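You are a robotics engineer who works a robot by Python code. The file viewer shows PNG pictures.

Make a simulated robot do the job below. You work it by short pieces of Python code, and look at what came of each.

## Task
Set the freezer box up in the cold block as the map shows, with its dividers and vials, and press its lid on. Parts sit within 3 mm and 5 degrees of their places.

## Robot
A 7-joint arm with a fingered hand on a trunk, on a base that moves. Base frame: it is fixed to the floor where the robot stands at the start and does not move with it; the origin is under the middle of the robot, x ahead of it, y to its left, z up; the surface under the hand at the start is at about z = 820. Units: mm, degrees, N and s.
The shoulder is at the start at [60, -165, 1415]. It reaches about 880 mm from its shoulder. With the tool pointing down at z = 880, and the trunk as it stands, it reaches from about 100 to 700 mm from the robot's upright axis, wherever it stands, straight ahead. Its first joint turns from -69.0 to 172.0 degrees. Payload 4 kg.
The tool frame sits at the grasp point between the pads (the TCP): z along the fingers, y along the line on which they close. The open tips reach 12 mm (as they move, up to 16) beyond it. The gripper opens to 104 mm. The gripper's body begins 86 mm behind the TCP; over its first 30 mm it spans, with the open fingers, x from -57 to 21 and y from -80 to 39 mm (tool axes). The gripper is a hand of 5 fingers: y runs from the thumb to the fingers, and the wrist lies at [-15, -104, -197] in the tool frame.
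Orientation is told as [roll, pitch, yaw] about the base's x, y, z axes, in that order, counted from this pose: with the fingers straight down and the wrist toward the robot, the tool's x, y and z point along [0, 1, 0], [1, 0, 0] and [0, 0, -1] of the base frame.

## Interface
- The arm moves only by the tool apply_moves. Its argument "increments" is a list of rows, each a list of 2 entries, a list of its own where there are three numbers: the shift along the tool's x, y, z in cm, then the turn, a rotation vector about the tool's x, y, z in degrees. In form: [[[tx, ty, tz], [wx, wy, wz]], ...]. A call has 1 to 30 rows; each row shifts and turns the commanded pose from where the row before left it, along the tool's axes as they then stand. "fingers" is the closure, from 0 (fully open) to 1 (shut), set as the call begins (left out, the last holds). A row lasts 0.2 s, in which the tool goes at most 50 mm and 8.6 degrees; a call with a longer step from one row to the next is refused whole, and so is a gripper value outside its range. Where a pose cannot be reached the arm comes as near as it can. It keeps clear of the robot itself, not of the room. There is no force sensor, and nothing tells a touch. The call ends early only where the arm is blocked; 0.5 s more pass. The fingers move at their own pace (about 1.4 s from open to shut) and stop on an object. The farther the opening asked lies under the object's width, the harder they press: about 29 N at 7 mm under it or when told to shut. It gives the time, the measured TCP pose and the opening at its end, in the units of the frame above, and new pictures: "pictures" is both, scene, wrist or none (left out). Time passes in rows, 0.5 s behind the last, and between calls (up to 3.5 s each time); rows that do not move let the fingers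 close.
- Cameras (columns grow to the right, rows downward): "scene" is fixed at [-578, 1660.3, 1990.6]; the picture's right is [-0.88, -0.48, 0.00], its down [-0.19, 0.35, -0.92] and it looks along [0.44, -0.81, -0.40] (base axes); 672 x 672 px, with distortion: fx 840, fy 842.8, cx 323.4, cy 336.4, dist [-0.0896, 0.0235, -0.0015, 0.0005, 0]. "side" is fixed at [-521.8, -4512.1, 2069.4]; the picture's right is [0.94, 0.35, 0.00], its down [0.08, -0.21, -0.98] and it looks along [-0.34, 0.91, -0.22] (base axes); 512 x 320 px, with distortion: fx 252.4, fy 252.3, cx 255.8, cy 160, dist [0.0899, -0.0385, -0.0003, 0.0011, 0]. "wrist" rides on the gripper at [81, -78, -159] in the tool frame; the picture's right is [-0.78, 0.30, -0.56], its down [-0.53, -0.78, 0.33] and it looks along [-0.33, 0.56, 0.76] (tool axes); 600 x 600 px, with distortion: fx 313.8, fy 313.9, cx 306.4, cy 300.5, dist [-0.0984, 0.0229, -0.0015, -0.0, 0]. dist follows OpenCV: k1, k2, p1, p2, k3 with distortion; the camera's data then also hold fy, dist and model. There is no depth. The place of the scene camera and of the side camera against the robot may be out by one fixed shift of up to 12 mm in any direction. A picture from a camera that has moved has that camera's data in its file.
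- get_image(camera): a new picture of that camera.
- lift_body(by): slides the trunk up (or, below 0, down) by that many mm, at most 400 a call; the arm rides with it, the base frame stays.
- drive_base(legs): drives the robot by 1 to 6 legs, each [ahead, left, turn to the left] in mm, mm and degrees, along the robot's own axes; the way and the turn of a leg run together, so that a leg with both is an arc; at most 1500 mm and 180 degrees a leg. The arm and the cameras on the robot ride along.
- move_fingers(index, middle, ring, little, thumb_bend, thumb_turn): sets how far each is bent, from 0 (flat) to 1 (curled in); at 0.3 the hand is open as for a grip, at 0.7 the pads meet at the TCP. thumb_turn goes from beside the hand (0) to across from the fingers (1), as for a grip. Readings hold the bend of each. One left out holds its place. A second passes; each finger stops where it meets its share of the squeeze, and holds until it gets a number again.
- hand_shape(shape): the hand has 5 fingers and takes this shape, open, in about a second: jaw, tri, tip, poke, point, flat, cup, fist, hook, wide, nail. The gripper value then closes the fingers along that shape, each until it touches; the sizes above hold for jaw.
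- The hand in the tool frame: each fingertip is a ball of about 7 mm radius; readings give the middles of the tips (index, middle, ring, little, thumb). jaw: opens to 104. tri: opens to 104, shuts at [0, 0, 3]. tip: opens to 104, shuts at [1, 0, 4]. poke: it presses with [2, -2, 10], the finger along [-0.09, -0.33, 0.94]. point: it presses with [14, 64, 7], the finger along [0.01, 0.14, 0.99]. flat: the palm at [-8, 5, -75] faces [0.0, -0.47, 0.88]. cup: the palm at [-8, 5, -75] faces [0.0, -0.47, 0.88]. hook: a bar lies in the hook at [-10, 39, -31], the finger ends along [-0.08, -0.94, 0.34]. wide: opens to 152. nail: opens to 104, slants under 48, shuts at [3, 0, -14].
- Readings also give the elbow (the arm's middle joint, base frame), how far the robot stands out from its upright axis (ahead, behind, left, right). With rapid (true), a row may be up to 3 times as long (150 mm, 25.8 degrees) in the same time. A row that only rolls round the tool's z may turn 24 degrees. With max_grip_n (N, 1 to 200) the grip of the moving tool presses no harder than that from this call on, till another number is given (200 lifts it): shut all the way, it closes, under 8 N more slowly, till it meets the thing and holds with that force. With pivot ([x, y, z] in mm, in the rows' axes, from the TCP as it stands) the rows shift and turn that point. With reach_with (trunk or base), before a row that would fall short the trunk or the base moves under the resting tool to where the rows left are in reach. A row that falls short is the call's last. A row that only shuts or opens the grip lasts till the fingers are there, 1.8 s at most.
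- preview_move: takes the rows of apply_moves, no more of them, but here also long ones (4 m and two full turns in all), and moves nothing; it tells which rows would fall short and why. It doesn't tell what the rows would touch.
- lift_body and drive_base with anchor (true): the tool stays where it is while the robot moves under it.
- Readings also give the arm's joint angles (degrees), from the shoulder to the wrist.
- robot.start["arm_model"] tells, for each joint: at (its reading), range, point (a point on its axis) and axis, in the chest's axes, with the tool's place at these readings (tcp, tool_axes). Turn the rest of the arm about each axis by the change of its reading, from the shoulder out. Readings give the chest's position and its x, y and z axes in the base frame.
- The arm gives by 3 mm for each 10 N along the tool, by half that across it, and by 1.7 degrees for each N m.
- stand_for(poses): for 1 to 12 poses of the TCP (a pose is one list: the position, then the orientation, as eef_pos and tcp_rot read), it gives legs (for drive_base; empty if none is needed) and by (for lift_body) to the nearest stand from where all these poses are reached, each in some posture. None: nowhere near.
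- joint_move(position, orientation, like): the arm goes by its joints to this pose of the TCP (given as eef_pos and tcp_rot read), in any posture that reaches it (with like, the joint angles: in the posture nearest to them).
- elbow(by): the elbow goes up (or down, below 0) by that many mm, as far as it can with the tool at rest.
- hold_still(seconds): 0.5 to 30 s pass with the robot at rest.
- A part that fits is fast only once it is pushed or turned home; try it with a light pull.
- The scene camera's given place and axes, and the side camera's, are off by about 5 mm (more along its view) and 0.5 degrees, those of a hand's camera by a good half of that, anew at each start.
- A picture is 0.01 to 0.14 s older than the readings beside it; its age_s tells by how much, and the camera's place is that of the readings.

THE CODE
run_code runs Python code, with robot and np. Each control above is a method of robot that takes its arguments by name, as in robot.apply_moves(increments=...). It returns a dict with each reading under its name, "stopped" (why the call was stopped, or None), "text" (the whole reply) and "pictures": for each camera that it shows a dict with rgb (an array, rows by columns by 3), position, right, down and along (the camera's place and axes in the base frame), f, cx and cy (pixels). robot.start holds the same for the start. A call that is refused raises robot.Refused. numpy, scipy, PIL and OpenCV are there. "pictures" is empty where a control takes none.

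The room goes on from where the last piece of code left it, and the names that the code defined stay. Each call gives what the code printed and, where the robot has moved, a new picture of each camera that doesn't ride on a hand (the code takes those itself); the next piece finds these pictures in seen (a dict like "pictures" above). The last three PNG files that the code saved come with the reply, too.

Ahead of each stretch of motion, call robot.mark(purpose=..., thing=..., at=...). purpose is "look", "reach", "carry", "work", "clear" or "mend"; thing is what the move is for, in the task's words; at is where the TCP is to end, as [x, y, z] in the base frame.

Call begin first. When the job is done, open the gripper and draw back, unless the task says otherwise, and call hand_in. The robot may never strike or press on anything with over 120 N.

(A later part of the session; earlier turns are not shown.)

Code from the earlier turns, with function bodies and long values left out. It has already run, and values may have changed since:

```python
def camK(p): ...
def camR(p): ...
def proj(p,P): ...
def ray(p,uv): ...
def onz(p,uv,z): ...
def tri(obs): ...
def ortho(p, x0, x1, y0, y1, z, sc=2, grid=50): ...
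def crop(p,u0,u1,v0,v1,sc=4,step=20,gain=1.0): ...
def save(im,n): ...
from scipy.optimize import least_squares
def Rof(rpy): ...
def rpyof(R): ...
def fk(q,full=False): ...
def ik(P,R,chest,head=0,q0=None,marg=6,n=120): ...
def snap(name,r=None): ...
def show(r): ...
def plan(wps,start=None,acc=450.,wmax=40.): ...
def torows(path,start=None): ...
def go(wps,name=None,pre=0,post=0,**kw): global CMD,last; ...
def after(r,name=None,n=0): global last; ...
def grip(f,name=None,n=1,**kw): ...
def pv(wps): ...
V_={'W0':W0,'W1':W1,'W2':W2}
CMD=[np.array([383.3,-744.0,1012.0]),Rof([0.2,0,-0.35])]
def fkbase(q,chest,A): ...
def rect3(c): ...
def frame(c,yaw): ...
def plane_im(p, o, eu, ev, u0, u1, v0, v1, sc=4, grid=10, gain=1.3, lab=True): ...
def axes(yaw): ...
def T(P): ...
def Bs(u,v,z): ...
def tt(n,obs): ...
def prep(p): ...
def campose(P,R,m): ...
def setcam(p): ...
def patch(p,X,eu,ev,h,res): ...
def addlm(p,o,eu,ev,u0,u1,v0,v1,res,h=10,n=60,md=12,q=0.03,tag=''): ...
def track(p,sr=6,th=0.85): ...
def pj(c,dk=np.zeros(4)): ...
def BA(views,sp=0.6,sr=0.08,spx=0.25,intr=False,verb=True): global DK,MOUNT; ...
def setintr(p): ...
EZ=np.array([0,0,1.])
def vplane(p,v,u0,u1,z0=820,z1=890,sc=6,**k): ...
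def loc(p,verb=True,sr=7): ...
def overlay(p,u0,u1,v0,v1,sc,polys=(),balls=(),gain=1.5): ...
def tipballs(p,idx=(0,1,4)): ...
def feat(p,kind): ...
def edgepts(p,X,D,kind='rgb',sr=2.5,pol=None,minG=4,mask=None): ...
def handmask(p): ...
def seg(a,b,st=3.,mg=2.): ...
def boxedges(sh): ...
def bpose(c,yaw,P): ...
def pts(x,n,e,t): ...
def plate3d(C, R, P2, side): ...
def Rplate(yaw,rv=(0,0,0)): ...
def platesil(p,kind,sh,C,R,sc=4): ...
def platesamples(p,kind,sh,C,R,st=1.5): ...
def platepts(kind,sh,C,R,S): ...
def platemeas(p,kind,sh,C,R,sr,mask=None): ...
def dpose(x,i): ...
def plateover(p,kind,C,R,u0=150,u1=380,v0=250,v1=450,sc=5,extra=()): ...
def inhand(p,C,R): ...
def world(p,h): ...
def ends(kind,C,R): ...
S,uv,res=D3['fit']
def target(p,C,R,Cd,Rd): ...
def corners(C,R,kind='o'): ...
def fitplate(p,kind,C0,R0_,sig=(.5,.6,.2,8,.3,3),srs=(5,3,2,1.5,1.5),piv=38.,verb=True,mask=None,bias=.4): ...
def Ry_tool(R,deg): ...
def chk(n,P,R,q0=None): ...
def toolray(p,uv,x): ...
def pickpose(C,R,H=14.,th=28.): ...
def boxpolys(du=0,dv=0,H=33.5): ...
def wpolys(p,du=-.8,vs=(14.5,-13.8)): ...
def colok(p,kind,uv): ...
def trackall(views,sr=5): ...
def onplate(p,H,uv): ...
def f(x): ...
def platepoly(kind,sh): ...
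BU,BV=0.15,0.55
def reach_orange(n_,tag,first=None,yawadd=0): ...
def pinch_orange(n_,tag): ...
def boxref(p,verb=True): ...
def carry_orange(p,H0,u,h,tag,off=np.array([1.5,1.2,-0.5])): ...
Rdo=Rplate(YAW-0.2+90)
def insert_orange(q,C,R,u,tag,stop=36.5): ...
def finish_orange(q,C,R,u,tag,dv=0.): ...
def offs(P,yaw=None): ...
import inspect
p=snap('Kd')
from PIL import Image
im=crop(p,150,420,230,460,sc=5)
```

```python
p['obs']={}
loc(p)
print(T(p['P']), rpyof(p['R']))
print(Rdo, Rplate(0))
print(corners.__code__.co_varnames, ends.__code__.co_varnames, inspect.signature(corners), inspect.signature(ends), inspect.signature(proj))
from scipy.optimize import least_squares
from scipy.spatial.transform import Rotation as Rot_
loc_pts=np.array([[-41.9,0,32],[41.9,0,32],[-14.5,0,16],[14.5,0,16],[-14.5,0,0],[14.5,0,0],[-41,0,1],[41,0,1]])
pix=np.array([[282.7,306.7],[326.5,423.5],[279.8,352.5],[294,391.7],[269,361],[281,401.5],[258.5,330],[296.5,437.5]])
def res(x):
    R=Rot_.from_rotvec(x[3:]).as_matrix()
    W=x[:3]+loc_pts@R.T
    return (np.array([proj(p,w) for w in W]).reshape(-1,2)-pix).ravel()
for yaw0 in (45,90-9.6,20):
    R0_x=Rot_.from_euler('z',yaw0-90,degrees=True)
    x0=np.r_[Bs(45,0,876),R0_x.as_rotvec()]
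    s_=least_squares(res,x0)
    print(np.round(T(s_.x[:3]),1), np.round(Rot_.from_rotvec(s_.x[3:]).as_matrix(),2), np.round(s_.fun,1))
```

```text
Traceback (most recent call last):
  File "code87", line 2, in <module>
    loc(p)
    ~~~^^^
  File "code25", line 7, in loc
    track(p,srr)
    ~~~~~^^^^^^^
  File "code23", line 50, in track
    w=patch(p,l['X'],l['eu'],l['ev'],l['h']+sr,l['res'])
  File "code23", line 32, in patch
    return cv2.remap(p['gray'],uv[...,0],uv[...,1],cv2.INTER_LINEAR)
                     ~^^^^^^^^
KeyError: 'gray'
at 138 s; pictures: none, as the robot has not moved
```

```python
k0=V_['Kc']
print(k0['gray'].shape,k0['gray'].dtype,k0['gray'].mean(),k0['rgb'].mean(), np.abs(k0['rgb'].astype(float)-p['rgb']).mean())
rgb=p['rgb']
p=dict(k0); p['rgb']=rgb; p['name']='Kd'
for k in ('For','Frgb'): p.pop(k,None)
V_['Kd']=p
print(T(p['P']), rpyof(p['R']))
print(Rdo, Rplate(0))
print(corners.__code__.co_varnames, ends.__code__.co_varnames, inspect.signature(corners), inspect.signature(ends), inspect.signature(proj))
from scipy.optimize import least_squares
from scipy.spatial.transform import Rotation as Rot_
loc_pts=np.array([[-41.9,0,32],[41.9,0,32],[-14.5,0,16],[14.5,0,16],[-14.5,0,0],[14.5,0,0],[-41,0,1],[41,0,1]])
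pix=np.array([[282.7,306.7],[326.5,423.5],[279.8,352.5],[294,391.7],[269,361],[281,401.5],[258.5,330],[296.5,437.5]])
def res_(x):
    R=Rot_.from_rotvec(x[3:]).as_matrix()
    W=x[:3]+loc_pts@R.T
    return (np.array([proj(p,w) for w in W]).reshape(-1,2)-pix).ravel()
for yaw0 in (45,90-9.6,20):
    R0_x=Rot_.from_euler('z',yaw0-90,degrees=True)
    x0=np.r_[Bs(45,0,876),R0_x.as_rotvec()]
    s_=least_squares(res_,x0)
    print(np.round(T(s_.x[:3]),1), np.round(Rot_.from_rotvec(s_.x[3:]).as_matrix(),2), np.round(s_.fun,1))
```

```text
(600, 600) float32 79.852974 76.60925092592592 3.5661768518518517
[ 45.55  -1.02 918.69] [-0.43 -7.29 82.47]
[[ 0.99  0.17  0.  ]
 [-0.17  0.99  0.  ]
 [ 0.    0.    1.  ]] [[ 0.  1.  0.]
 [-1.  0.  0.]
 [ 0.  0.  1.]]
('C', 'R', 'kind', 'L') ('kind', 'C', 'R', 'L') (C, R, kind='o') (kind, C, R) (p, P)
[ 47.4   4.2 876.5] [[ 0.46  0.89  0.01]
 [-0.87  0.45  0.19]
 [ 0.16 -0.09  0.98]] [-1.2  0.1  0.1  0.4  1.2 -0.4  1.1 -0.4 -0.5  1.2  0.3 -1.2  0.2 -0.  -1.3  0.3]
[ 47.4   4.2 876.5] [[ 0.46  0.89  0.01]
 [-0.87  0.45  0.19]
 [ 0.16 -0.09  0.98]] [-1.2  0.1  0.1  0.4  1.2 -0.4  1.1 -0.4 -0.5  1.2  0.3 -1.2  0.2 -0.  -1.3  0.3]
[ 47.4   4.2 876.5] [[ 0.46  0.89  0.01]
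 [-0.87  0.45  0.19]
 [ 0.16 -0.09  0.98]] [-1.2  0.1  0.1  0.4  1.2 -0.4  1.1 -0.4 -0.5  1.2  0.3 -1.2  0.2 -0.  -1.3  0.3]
at 138 s; pictures: none, as the robot has not moved
```

```python
C0=s_.x[:3];R0_x=Rot_.from_rotvec(s_.x[3:]).as_matrix()
out=fitplate(p,'o',C0,R0_x,sig=(5,5,5,10,10,10))
print(out if not isinstance(out,tuple) else [np.round(o,2) if isinstance(o,np.ndarray) else o for o in out])
C,R=out[0],out[1]
print(T(C)); print(R)
save(plateover(p,'o',C,R,230,360,290,450,sc=7),'c.png')
print(inhand(p,C,R))
```

```text
plate n 96 rms 0.21 d [ 0.3  -0.29  0.73 -0.02  0.42 -0.69 -0.29] sd [0.19 0.73 0.81 0.49 0.51 0.5  0.16]
[array([ 419.6 , -411.48,  877.28]), array([[ 0.45,  0.89,  0.01],
       [-0.88,  0.44,  0.18],
       [ 0.16, -0.09,  0.98]])]
[ 47.49   3.97 877.28]
[[ 0.45  0.89  0.01]
 [-0.88  0.44  0.18]
 [ 0.16 -0.09  0.98]]
(array([-4.61, -7.35, 40.84]), array([[-0.56, -0.83,  0.  ],
       [-0.79,  0.53,  0.3 ],
       [-0.25,  0.17, -0.95]]))
at 138 s; pictures: c.png
```

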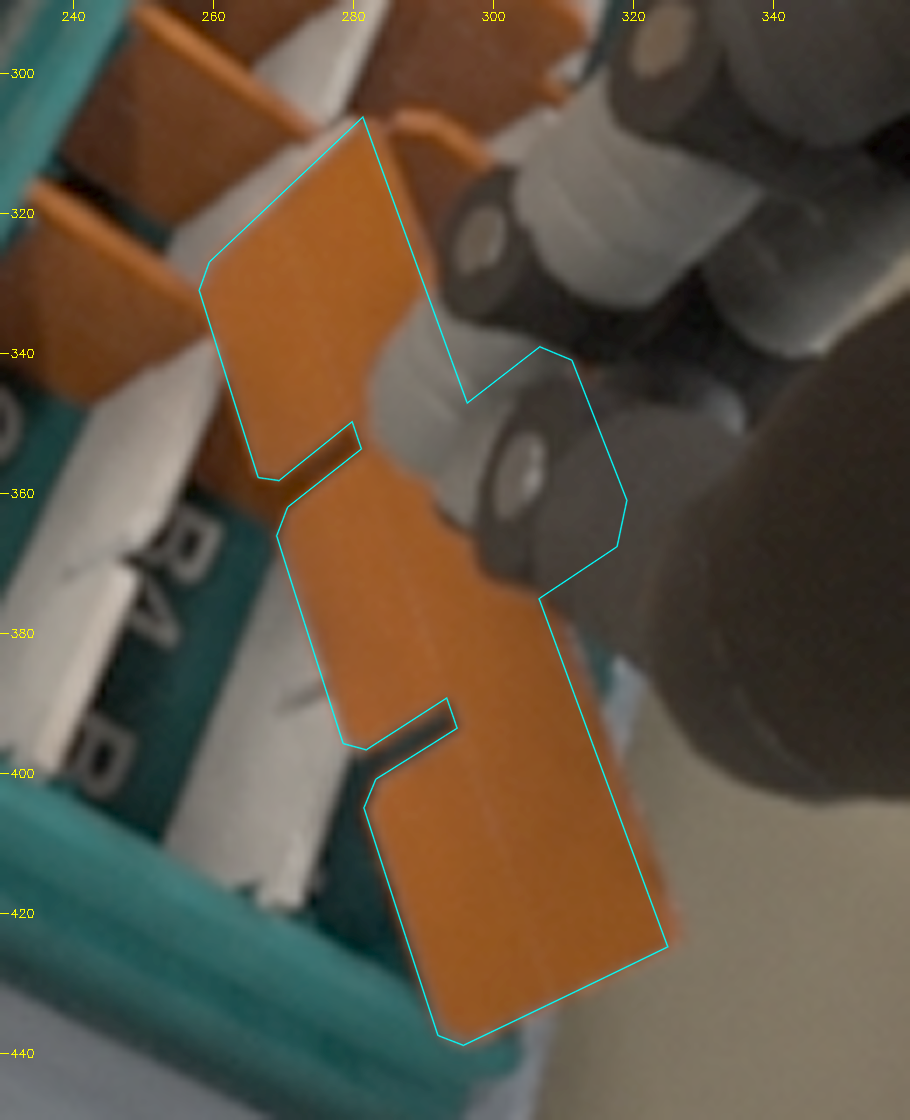

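```python
hK=inhand(p,C,R)
print(np.abs(k0['rgb'][300:440,255:330].astype(float)-p['rgb'][300:440,255:330]).mean())
for flip in (0,180):
    Rd=Rdo@Rot_.from_euler('z',flip,degrees=True).as_matrix()
    Cd=Bs(BU+43.5,BV,878)
    Pt,Rt=target(p,C,R,Cd,Rd)
    print(flip,T(Pt),rpyof(Rt), 'true', T(Cd-Rd@hK[1].T@hK[0]), rpyof(Rd@hK[1].T))
    try:
        print(pv([(Pt,Rt,80,0),(Pt-30*EZ,Rt,80,0)]))
    except Exception as e: print('err',e)
print(CMD, T(p['cmd']))
```

```text
2.850063492063492
0 [ 51.31   1.06 918.32] [  0.46 -17.64 136.06] true [ 50.36   2.48 919.17] [  0.22 -17.63 136.09]
23 every row is in reach
fingertips at the last pose, as now bent (base frame): [[408.0, -418.0, 887.0], [420.0, -403.0, 888.0], [451.0, -412.0, 951.0], [461.0, -404.0, 954.0], [414.0, -413.0, 889.0]]
None
180 [ 37.89  -2.79 918.32] [  0.46 -17.64 -43.94] true [ 36.94  -1.38 919.17] [  0.22 -17.63 -43.91]
err the rows must be a list of 1 to 30 entries
[array([ 413.44, -409.44,  917.85]), array([[-0.99,  0.13,  0.02],
       [ 0.13,  0.98,  0.13],
       [-0.  ,  0.13, -0.99]])] [ 46.5   -2.44 917.85]
at 138 s; pictures: scene, side
```

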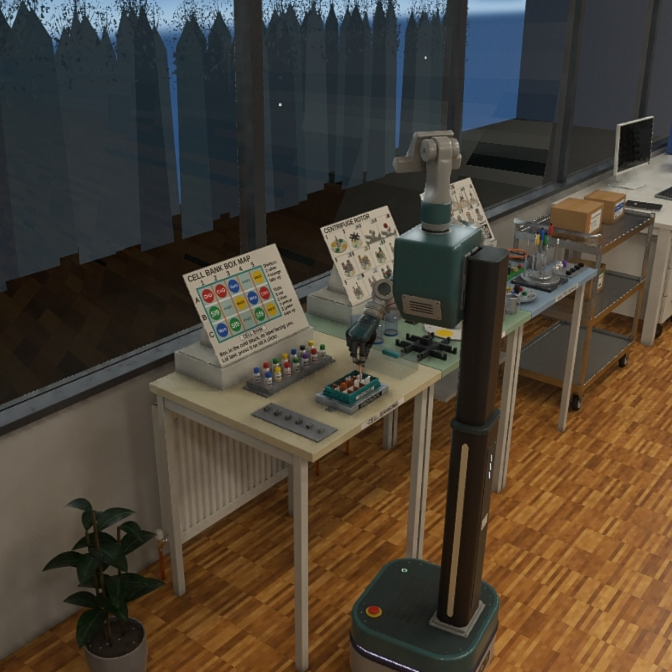

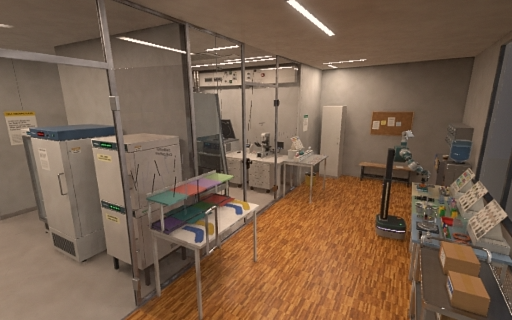

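```python
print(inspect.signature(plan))
from scipy.spatial.transform import Slerp
def rowsof(poses):
    P,Rm=CMD[0].copy(),CMD[1].copy(); rows=[]
    for (P2,R2) in poses:
        t=Rm.T@(P2-P)/10; w=Rot_.from_matrix(Rm.T@R2).as_rotvec(degrees=True)
        rows.append([[float(x) for x in t],[float(x) for x in w]]); P,Rm=P2,R2
    return rows
Cd=Bs(BU+43.5,BV,878.5)
Pt,Rt=target(p,C,R,Cd,Rdo)
sl=Slerp([0,1],Rot_.from_matrix([CMD[1],Rt]))
N=9
poses=[]
for i in range(1,N+1):
    t=i/N; s=0.5*t+0.5*(3*t*t-2*t**3)
    Pi=CMD[0]+(Pt-CMD[0])*s+EZ*5*np.sin(np.pi*t)**0.7
    poses.append((Pi if i<N else Pt,sl(s).as_matrix()))
rows=rowsof(poses)
print(np.round([np.linalg.norm(r_[1]) for r_ in rows],1))
# plate corner heights on the way
for (Pi,Ri) in poses:
    Pt_=Pi+(p['P']-p['cmd'])
    Cc=Pt_+Ri@hK[0]; Rc=Ri@hK[1]
    print(np.round(T(Cc-41.9*Rc[:,0]),1),np.round(T(Cc+41.9*Rc[:,0]),1))
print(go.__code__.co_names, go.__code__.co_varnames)
```

```text
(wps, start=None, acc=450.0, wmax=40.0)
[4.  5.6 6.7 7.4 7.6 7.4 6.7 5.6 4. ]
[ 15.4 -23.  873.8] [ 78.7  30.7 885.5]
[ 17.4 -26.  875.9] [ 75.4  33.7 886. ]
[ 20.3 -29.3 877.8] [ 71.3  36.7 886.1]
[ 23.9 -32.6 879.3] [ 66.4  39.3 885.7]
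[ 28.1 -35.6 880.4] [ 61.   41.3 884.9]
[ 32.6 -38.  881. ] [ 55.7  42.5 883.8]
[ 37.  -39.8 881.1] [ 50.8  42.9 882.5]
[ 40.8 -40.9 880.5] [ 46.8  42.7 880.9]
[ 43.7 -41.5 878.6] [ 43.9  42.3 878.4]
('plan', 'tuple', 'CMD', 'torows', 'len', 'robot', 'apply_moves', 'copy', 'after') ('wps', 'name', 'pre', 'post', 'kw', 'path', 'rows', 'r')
at 138 s; pictures: none, as the robot has not moved
```

```python
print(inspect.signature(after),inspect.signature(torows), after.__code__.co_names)
def gop(poses,name=None,post=0,pre=0,**kw):
    rows=[[[0,0,0],[0,0,0]]]*pre+rowsof(poses)+[[[0,0,0],[0,0,0]]]*post
    assert len(rows)<=30
    if name: kw['pictures']='wrist'
    else: kw['pictures']='none'
    r=robot.apply_moves(increments=rows,**kw)
    CMD[0]=poses[-1][0].copy(); CMD[1]=poses[-1][1].copy()
    return after(r,name)
robot.mark(purpose='mend',thing='last orange divider',at=[float(x) for x in Pt])
gop(poses,'Ke')
p=V_['Ke']; 
Image.fromarray(p['rgb']).resize((1200,1200),Image.LANCZOS).save('w.png')
print(last['text'])
```

```text
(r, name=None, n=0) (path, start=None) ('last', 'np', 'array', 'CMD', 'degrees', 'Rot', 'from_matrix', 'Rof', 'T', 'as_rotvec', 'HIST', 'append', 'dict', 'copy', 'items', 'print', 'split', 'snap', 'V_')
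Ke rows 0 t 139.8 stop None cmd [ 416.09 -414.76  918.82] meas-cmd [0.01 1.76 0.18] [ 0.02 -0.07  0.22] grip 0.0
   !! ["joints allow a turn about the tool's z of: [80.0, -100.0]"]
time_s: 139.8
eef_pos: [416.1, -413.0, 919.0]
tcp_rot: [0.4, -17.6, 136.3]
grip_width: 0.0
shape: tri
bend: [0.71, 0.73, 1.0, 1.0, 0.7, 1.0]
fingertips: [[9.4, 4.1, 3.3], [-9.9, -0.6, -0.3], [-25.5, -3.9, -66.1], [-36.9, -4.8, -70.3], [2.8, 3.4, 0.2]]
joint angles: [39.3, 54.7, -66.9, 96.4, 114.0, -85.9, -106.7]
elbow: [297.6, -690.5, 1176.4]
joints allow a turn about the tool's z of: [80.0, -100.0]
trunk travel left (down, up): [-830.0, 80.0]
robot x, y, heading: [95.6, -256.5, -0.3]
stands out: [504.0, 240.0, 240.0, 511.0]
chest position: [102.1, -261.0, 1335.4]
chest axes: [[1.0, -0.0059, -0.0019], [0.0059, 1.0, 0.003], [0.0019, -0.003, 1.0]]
at 140 s; pictures: scene, side, w.png
```

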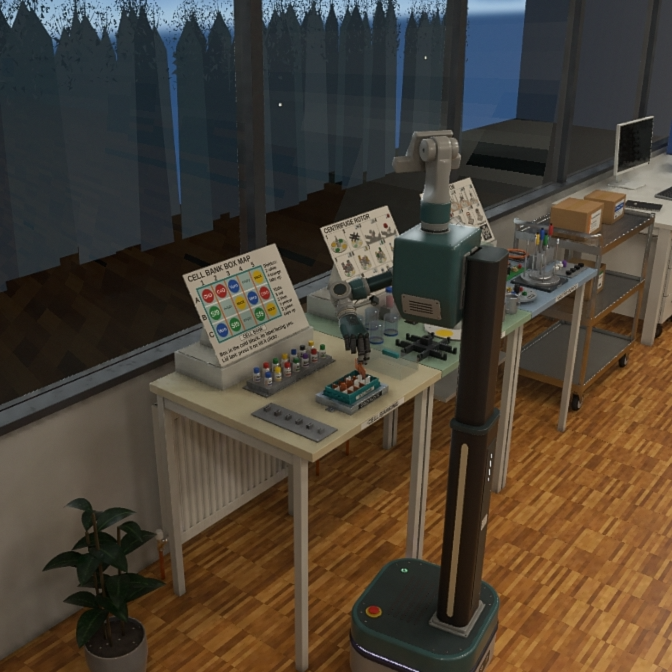

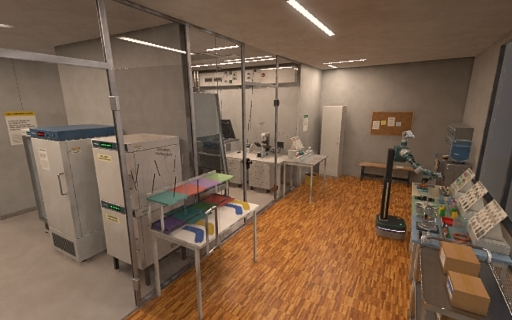

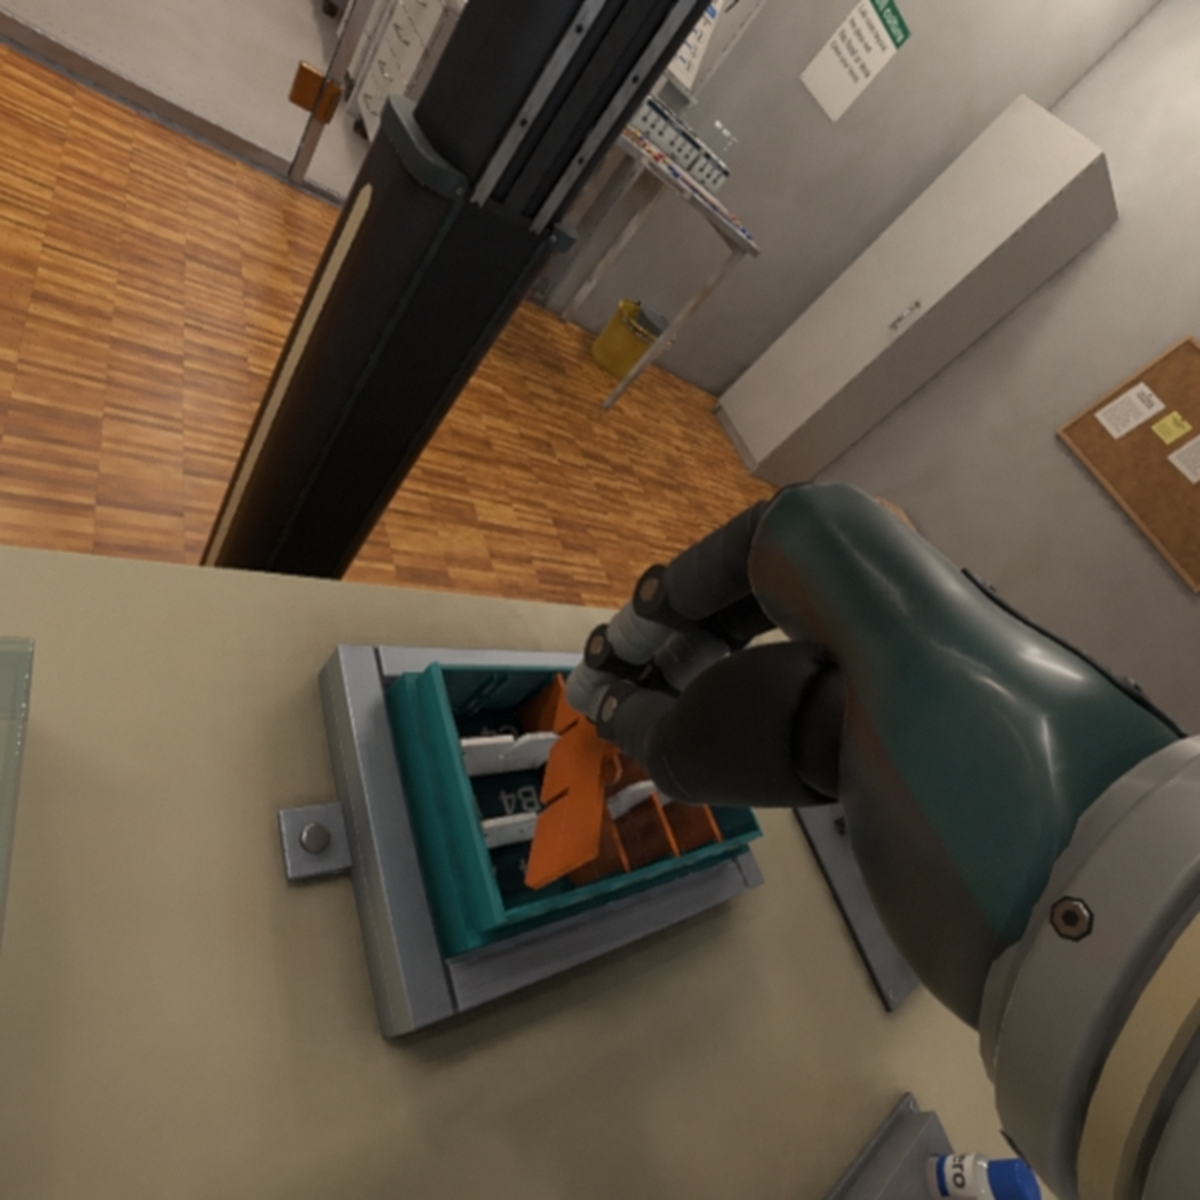

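```python
def fresh(name,base):
    k0=V_[base]
    r=robot.get_image(camera='wrist')
    q=dict(k0); q['rgb']=r['pictures']['wrist']['rgb']; q['name']=name
    for k in ('For','Frgb','gray','Rm','Pm'): q.pop(k,None)
    q['obs']={}
    V_[name]=q; return q
print(V_['Ke'].keys())
loc(V_['Ke'])
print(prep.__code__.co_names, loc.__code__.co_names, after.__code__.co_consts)
r=robot.get_image(camera='wrist'); rgb=r['pictures']['wrist']['rgb']
p=dict(V_['Ke']); p['rgb']=rgb; V_['Kf']=p
for k in ('For','Frgb'): p.pop(k,None)
save(crop(p,210,400,310,480,sc=6),'c.png')
save(crop(V_['Ke'],210,400,310,480,sc=6),'d.png')
```

```text
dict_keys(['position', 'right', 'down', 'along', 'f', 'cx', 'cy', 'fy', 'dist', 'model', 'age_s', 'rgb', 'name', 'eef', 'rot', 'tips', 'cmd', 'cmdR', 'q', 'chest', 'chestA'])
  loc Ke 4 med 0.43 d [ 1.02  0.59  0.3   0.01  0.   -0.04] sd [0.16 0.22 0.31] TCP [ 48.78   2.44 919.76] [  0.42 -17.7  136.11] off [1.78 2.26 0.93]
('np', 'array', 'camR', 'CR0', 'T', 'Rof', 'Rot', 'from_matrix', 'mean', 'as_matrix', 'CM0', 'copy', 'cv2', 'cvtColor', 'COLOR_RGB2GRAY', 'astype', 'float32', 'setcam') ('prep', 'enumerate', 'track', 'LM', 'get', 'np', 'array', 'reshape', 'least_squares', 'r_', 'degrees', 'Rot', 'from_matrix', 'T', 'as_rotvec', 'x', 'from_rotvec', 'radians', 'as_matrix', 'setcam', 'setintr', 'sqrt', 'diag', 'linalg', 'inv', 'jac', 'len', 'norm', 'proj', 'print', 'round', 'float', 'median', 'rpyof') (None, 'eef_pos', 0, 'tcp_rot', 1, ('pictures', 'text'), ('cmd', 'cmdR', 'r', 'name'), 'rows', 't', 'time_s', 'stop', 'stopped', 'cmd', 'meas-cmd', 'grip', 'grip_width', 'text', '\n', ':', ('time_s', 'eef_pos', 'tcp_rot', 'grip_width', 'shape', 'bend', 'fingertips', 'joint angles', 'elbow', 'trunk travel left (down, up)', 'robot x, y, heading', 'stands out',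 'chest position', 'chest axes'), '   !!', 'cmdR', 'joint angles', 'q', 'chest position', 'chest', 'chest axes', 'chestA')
at 140 s; pictures: c.png, d.png
```

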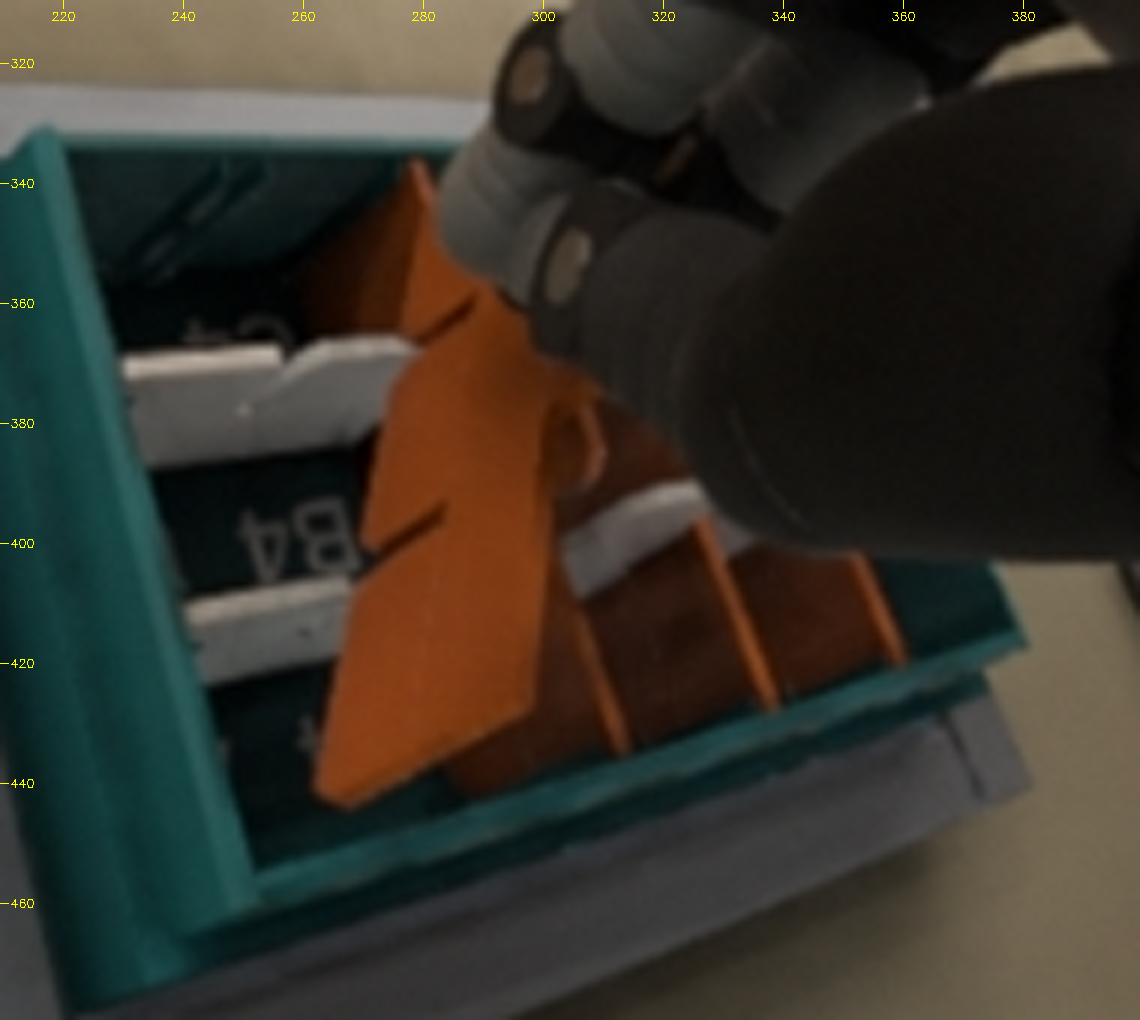

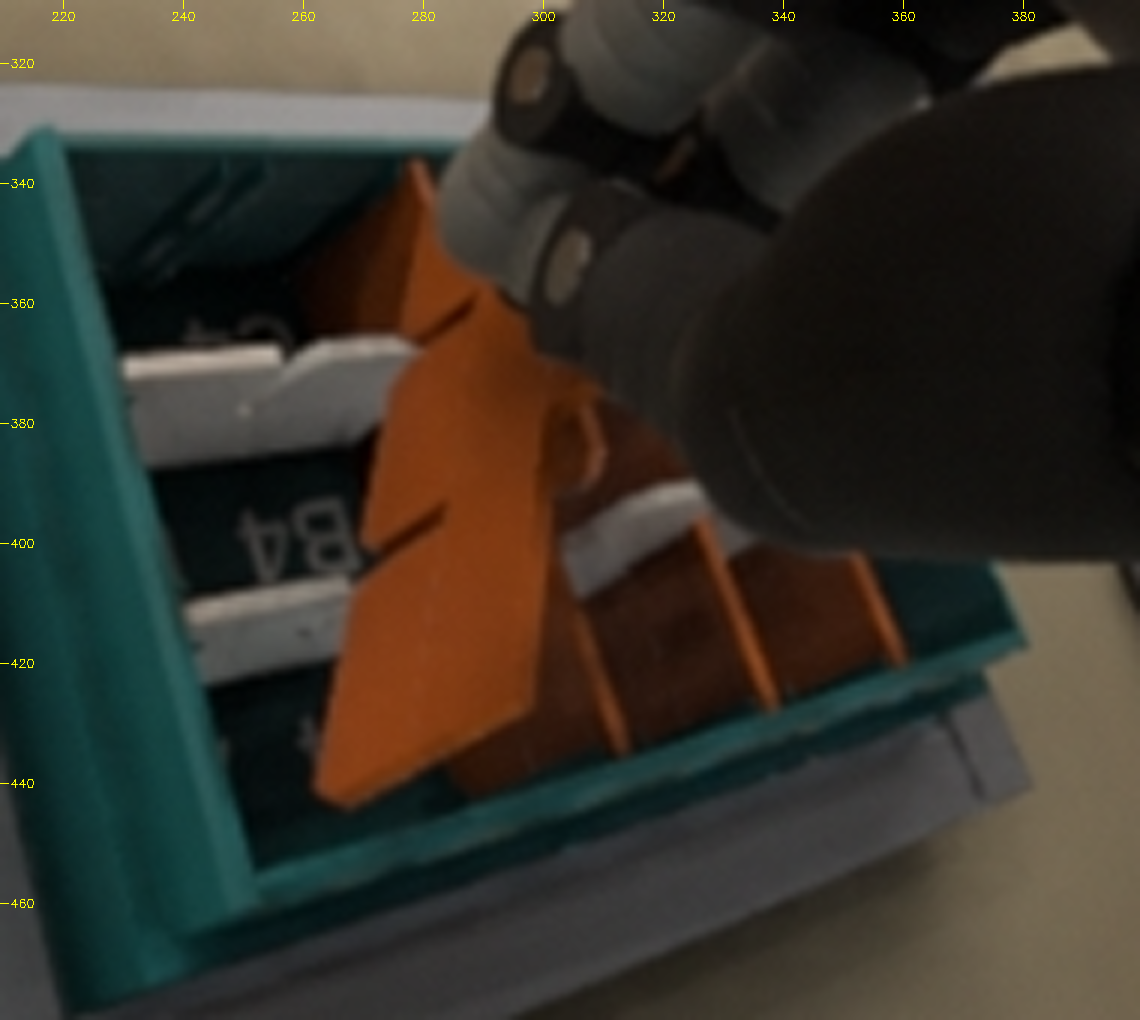

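```python
loc_pts=np.array([[41.9,-1.2,32],[-14.5,-1.2,16],[14.5,-1.2,16],[-14.5,-1.2,0],[14.5,-1.2,0],[41,-1.2,1],[10,-1.2,32]])
pix=np.array([[298,426.5],[288.5,359.5],[283.5,394.5],[277.5,368],[269.5,404.5],[262.5,441],[300.5,378]])
for yaw0 in (45,90-9.6,20):
    R0_x=Rot_.from_euler('z',yaw0-90,degrees=True)
    x0=np.r_[Bs(45,0,876),R0_x.as_rotvec()]
    s_=least_squares(res_,x0)
    print(np.round(T(s_.x[:3]),1), np.round(Rot_.from_rotvec(s_.x[3:]).as_matrix(),2), np.round(s_.fun,1))
C0=s_.x[:3];R0_x=Rot_.from_rotvec(s_.x[3:]).as_matrix()
out=fitplate(p,'o',C0,R0_x,sig=(5,5,5,10,10,10),srs=(3,2,1.5,1.5))
C,R=out[0],out[1]
print(T(C)); print(R)
save(plateover(p,'o',C,R,230,360,310,460,sc=7),'c.png')
hK2=inhand(p,C,R); print(hK2)
tips=np.array(last['fingertips'])
print((tips-hK2[0])@hK2[1])
print(np.round(T(C-41.9*R[:,0]),1),np.round(T(C+41.9*R[:,0]),1))
```

```text
[ 44.8   4.5 878.8] [[ 0.74  0.67  0.01]
 [-0.67  0.74  0.06]
 [ 0.03 -0.05  1.  ]] [-1.5 -0.2  0.9 -0.5  0.8 -0.  -1.9  0.8 -0.2 -0.8  0.9  0.5  0.9  0.3]
[ 44.8   4.5 878.8] [[ 0.74  0.67  0.01]
 [-0.67  0.74  0.06]
 [ 0.03 -0.05  1.  ]] [-1.5 -0.2  0.9 -0.5  0.8 -0.  -1.9  0.8 -0.2 -0.8  0.9  0.5  0.9  0.3]
[ 44.8   4.5 878.8] [[ 0.74  0.67  0.01]
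 [-0.67  0.74  0.06]
 [ 0.03 -0.05  1.  ]] [-1.5 -0.2  0.9 -0.5  0.8 -0.  -1.9  0.8 -0.2 -0.8  0.9  0.5  0.9  0.3]
  plate n 37 rms 0.23 d [ 0.23 -0.36 -0.23  0.14 -2.17 -1.41  0.01] sd [2.07 2.83 3.55 1.5  2.37 1.48 0.39]
[ 45.95   5.7  878.62]
[[ 0.72  0.69 -0.02]
 [-0.69  0.72  0.08]
 [ 0.07 -0.05  1.  ]]
(array([ -4.46, -13.56,  38.83]), array([[-0.01, -1.  , -0.04],
       [-0.93, -0.01,  0.37],
       [-0.37,  0.04, -0.93]]))
[[ -3.28 -15.5   38.92]
 [  2.52   3.69  41.33]
 [ 30.09  16.6  101.81]
 [ 32.54  27.83 105.85]
 [ -1.45  -9.03  41.82]]
[ 22.7 -29.  875.6] [ 69.2  40.4 881.6]
at 140 s; pictures: c.png
```

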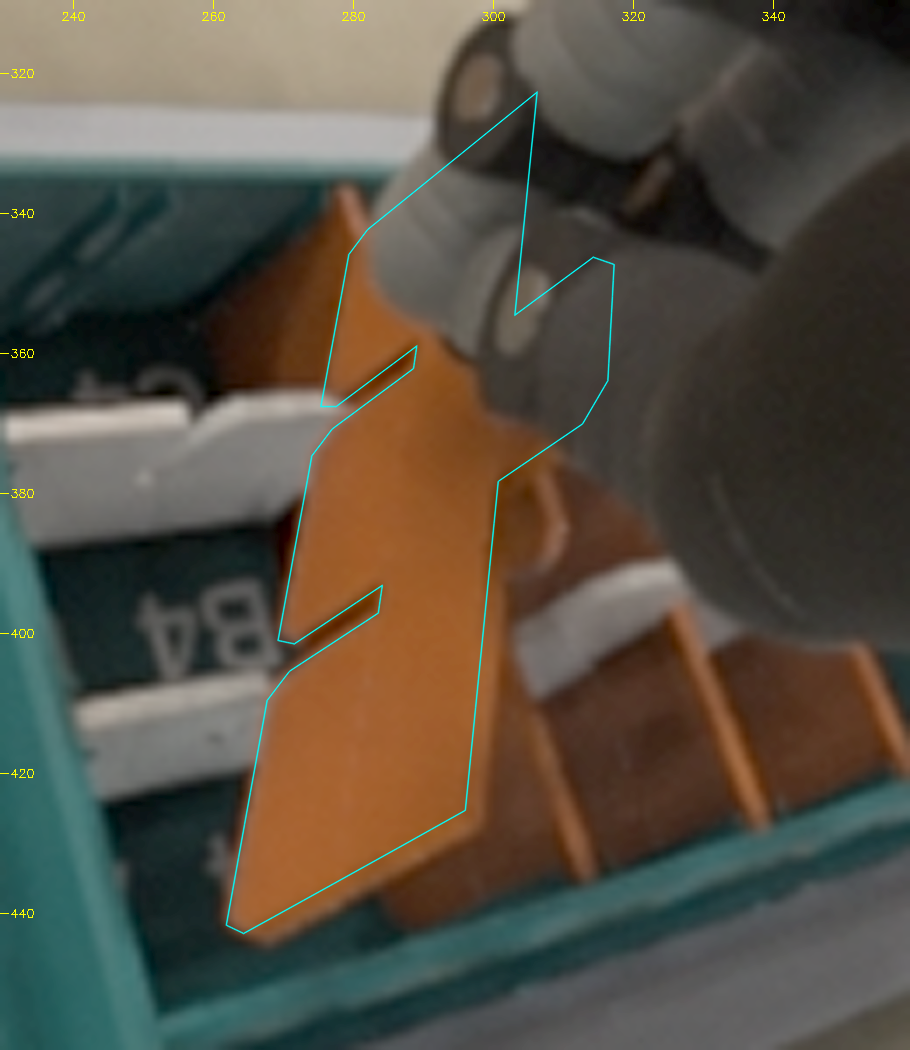

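```python
def fitK(p,loc_pts,pix,C0,R0_x,tips,mid=-0.5,sm=0.7):
    def f(x):
        R=Rot_.from_rotvec(x[3:]).as_matrix()
        W=x[:3]+loc_pts@R.T
        e=(np.array([proj(p,w) for w in W]).reshape(-1,2)-pix).ravel()/0.7
        tw=p['P']+np.array(tips)@p['R'].T
        l=(tw-x[:3])@R
        return np.r_[e,((l[1,1]+l[4,1])/2-mid)/sm]
    s=least_squares(f,np.r_[C0,Rot_.from_matrix(R0_x).as_rotvec()])
    sd=np.sqrt(np.diag(np.linalg.inv(s.jac.T@s.jac)))
    print(np.round(s.fun,1),np.round(sd[:3],2),np.round(np.degrees(sd[3:]),2))
    return s.x[:3],Rot_.from_rotvec(s.x[3:]).as_matrix()
save(crop(p,255,315,345,450,sc=11,step=5,gain=1.6),'c.png')
for flip in (0,180):
    Rd=Rdo@Rot_.from_euler('z',flip,degrees=True).as_matrix()
    Cd=Bs(BU+43.5,BV,878)
    Pt,Rt=target(p,C,R,Cd,Rd)
    print(flip,T(Pt),rpyof(Rt))
    rows=rowsof([(Pt,Rt),(Pt-30*EZ,Rt)])
    print(robot.preview_move(increments=rows)['text'])
```

```text
0 [ 52.38   0.95 917.92] [ -2.56 -21.73 170.81]
every row is in reach
fingertips at the last pose, as now bent (base frame): [[410.0, -422.0, 887.0], [419.0, -405.0, 889.0], [448.0, -397.0, 950.0], [452.0, -386.0, 953.0], [412.0, -416.0, 890.0]]
180 [ 39.97  -2.61 917.92] [ -2.56 -21.73  -9.19]
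every row is in reach
fingertips at the last pose, as now bent (base frame): [[421.0, -394.0, 887.0], [412.0, -411.0, 889.0], [383.0, -419.0, 949.0], [379.0, -430.0, 953.0], [419.0, -400.0, 890.0]]
at 140 s; pictures: scene, side, c.png
```

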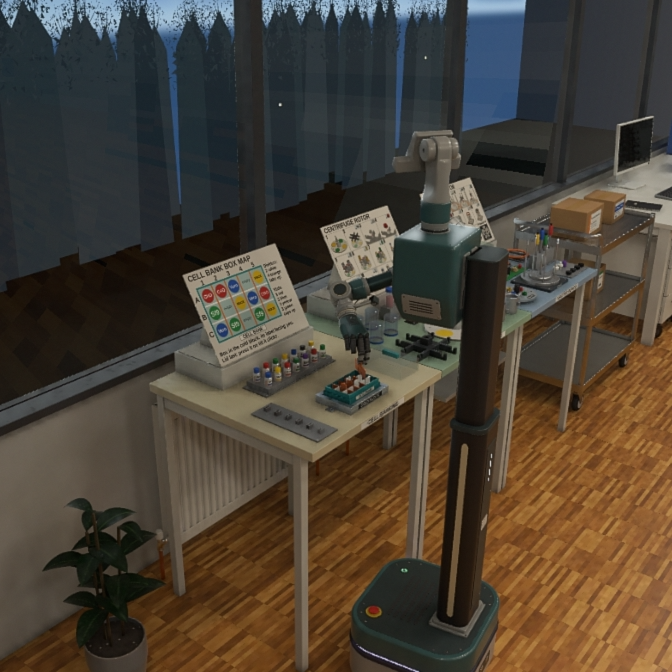

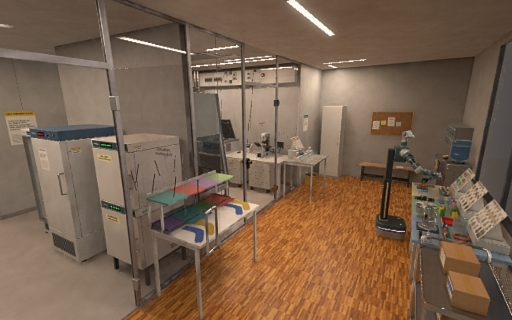

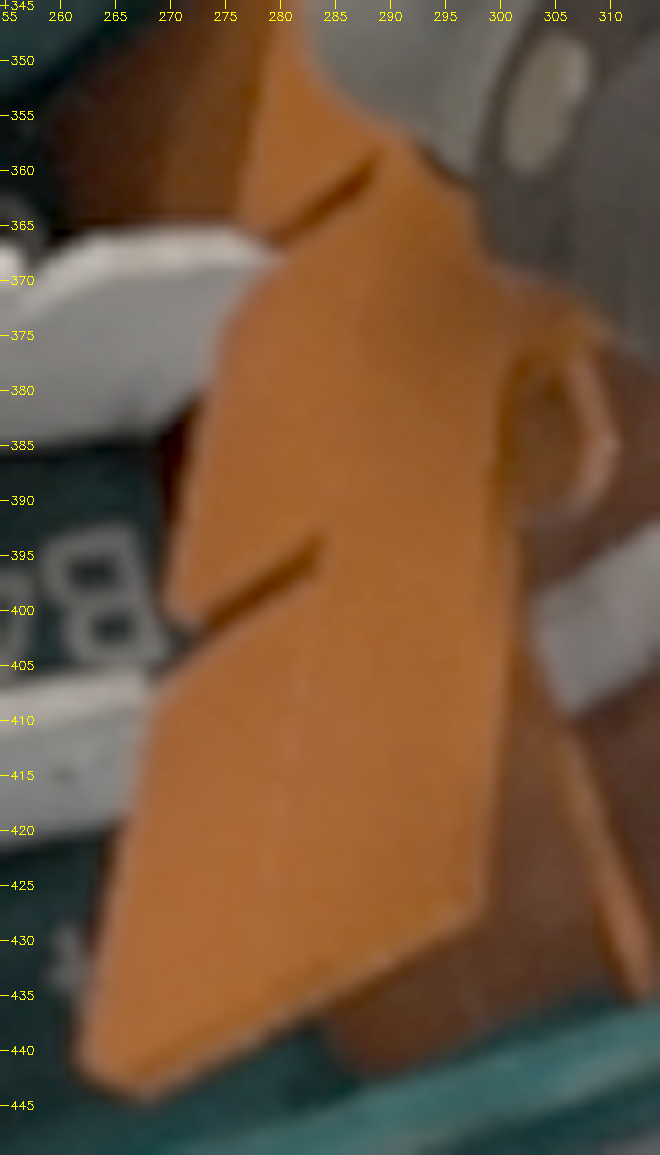

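```python
loc_pts=np.array([[41.9,-1.2,32],[40.1,-1.2,0],[41.9,-1.2,3],[13.2,-1.2,16],[-15.8,-1.2,16],[-17.6,-1.2,0],[11.4,-1.2,0],[17.6,-1.2,0],[10,-1.2,32],[41.9,1.2,32],[41.9,1.2,3]])
pix=np.array([[296,426],[261.8,440.7],[264.5,442.7],[284,392.7],[289,358.2],[275.8,366],[269.6,400],[268,408.5],[300.2,378],[298.5,428],[267.5,444.6]])
C2,R2=fitK(p,loc_pts,pix,C,R,last['fingertips'])
print(T(C2)); print(R2)
hK2=inhand(p,C2,R2); print(hK2); print((np.array(last['fingertips'])-hK2[0])@hK2[1])
save(plateover(p,'o',C2,R2,230,360,310,460,sc=7),'c.png')
Cd=Bs(BU+43.5,BV,877.5)
Pt,Rt=target(p,C2,R2,Cd,Rdo); print(T(Pt),rpyof(Rt))
```

```text
[-0.9  0.1  0.2  1.1 -0.3  0.2 -0.2  0.2  0.1 -0.9 -0.  -0.1 -0.2  0.3 -0.1 -0.1  0.4 -0.3  0.5 -0.4  0.2 -0.4 -0.8] [0.26 0.74 0.86] [0.59 0.42 0.47]
[ 46.7    5.33 880.38]
[[ 0.73  0.68 -0.01]
 [-0.68  0.73  0.05]
 [ 0.04 -0.03  1.  ]]
(array([ -3.62, -13.12,  37.12]), array([[-0.02, -1.  , -0.03],
       [-0.94,  0.01,  0.35],
       [-0.35,  0.03, -0.94]]))
[[ -4.73 -13.88  37.35]
 [  1.29   5.26  39.59]
 [ 27.4   18.83 100.57]
 [ 29.91  30.08 104.48]
 [ -2.88  -7.39  40.18]]
[ 50.8   -0.41 915.83] [ -1.5  -20.17 169.59]
at 140 s; pictures: c.png
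```

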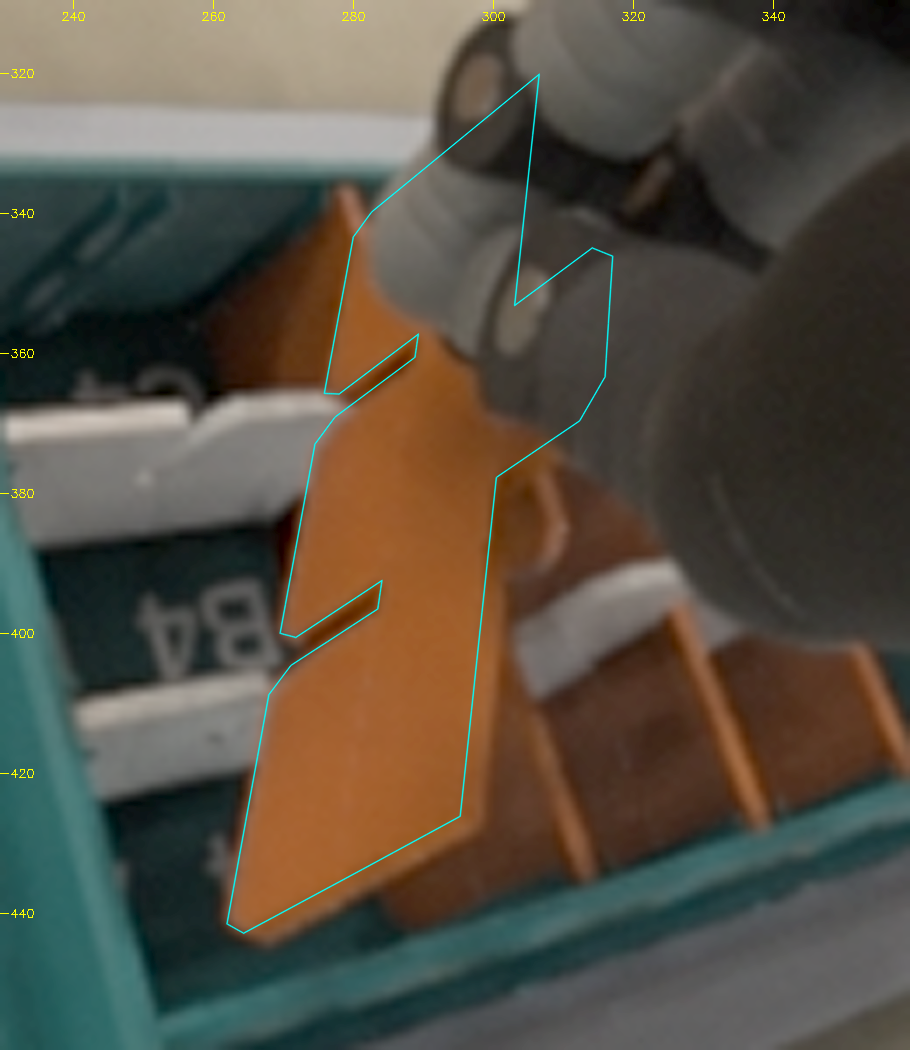

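```python
def arcposes(Pt,Rt,N,lift=0.0,ease=0.3):
    sl=Slerp([0,1],Rot_.from_matrix([CMD[1],Rt])); out=[]
    for i in range(1,N+1):
        t=i/N; s=(1-ease)*t+ease*(3*t*t-2*t**3)
        out.append((CMD[0]+(Pt-CMD[0])*s+EZ*lift*np.sin(np.pi*t) if i<N else Pt.copy(),sl(s).as_matrix()))
    return out
Cd=Bs(BU+43.5,BV,875.0)
Pt,Rt=target(p,C2,R2,Cd,Rdo)
poses=arcposes(Pt,Rt,5,lift=2.0)
print(np.round([np.linalg.norm(r_[1]) for r_ in rowsof(poses)],1))
robot.mark(purpose='mend',thing='last orange divider',at=[float(x) for x in Pt])
gop(poses,'Kg',max_grip_n=4)
p=V_['Kg']; loc(p)
Image.fromarray(p['rgb']).resize((1200,1200),Image.LANCZOS).save('w.png')
print(last['text'])
C,R=world(p,hK2)
save(plateover(p,'o',C,R,200,380,310,490,sc=6),'c.png')
```

```text
[5.7 7.1 7.6 7.1 5.7]
Kg rows 0 t 141.9 stop None cmd [ 414.72 -414.02  913.33] meas-cmd [ 0.98  2.72 -0.03] [0.01 0.03 0.01] grip 0.0
   !! ["joints allow a turn about the tool's z of: [270.0, -60.0]"]
  loc Kg 3 med 0.99 d [-0.15  0.78  0.64  0.01  0.01  0.02] sd [0.22 0.22 0.53] TCP [ 48.21   0.32 914.17] [ -1.5  -20.13 169.62] off [1.15 2.43 0.84]
time_s: 141.9
eef_pos: [415.7, -411.3, 913.3]
tcp_rot: [-1.5, -20.2, 169.6]
grip_width: 0.0
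shape: tri
bend: [0.71, 0.71, 1.0, 1.0, 0.7, 1.0]
fingertips: [[9.2, 5.1, 2.9], [-9.2, 4.9, 2.9], [-25.2, -5.3, -63.2], [-36.7, -6.4, -68.9], [1.3, 1.5, 0.6]]
joint angles: [48.7, 42.8, -77.3, 89.1, 107.9, -105.5, -123.1]
elbow: [357.3, -640.6, 1164.2]
joints allow a turn about the tool's z of: [270.0, -60.0]
trunk travel left (down, up): [-830.0, 80.0]
robot x, y, heading: [95.6, -256.5, -0.3]
stands out: [542.0, 240.0, 240.0, 459.0]
chest position: [103.0, -261.1, 1334.6]
chest axes: [[1.0, -0.006, -0.0022], [0.006, 1.0, 0.0027], [0.0022, -0.0027, 1.0]]
at 142 s; pictures: scene, side, w.png, c.png
```

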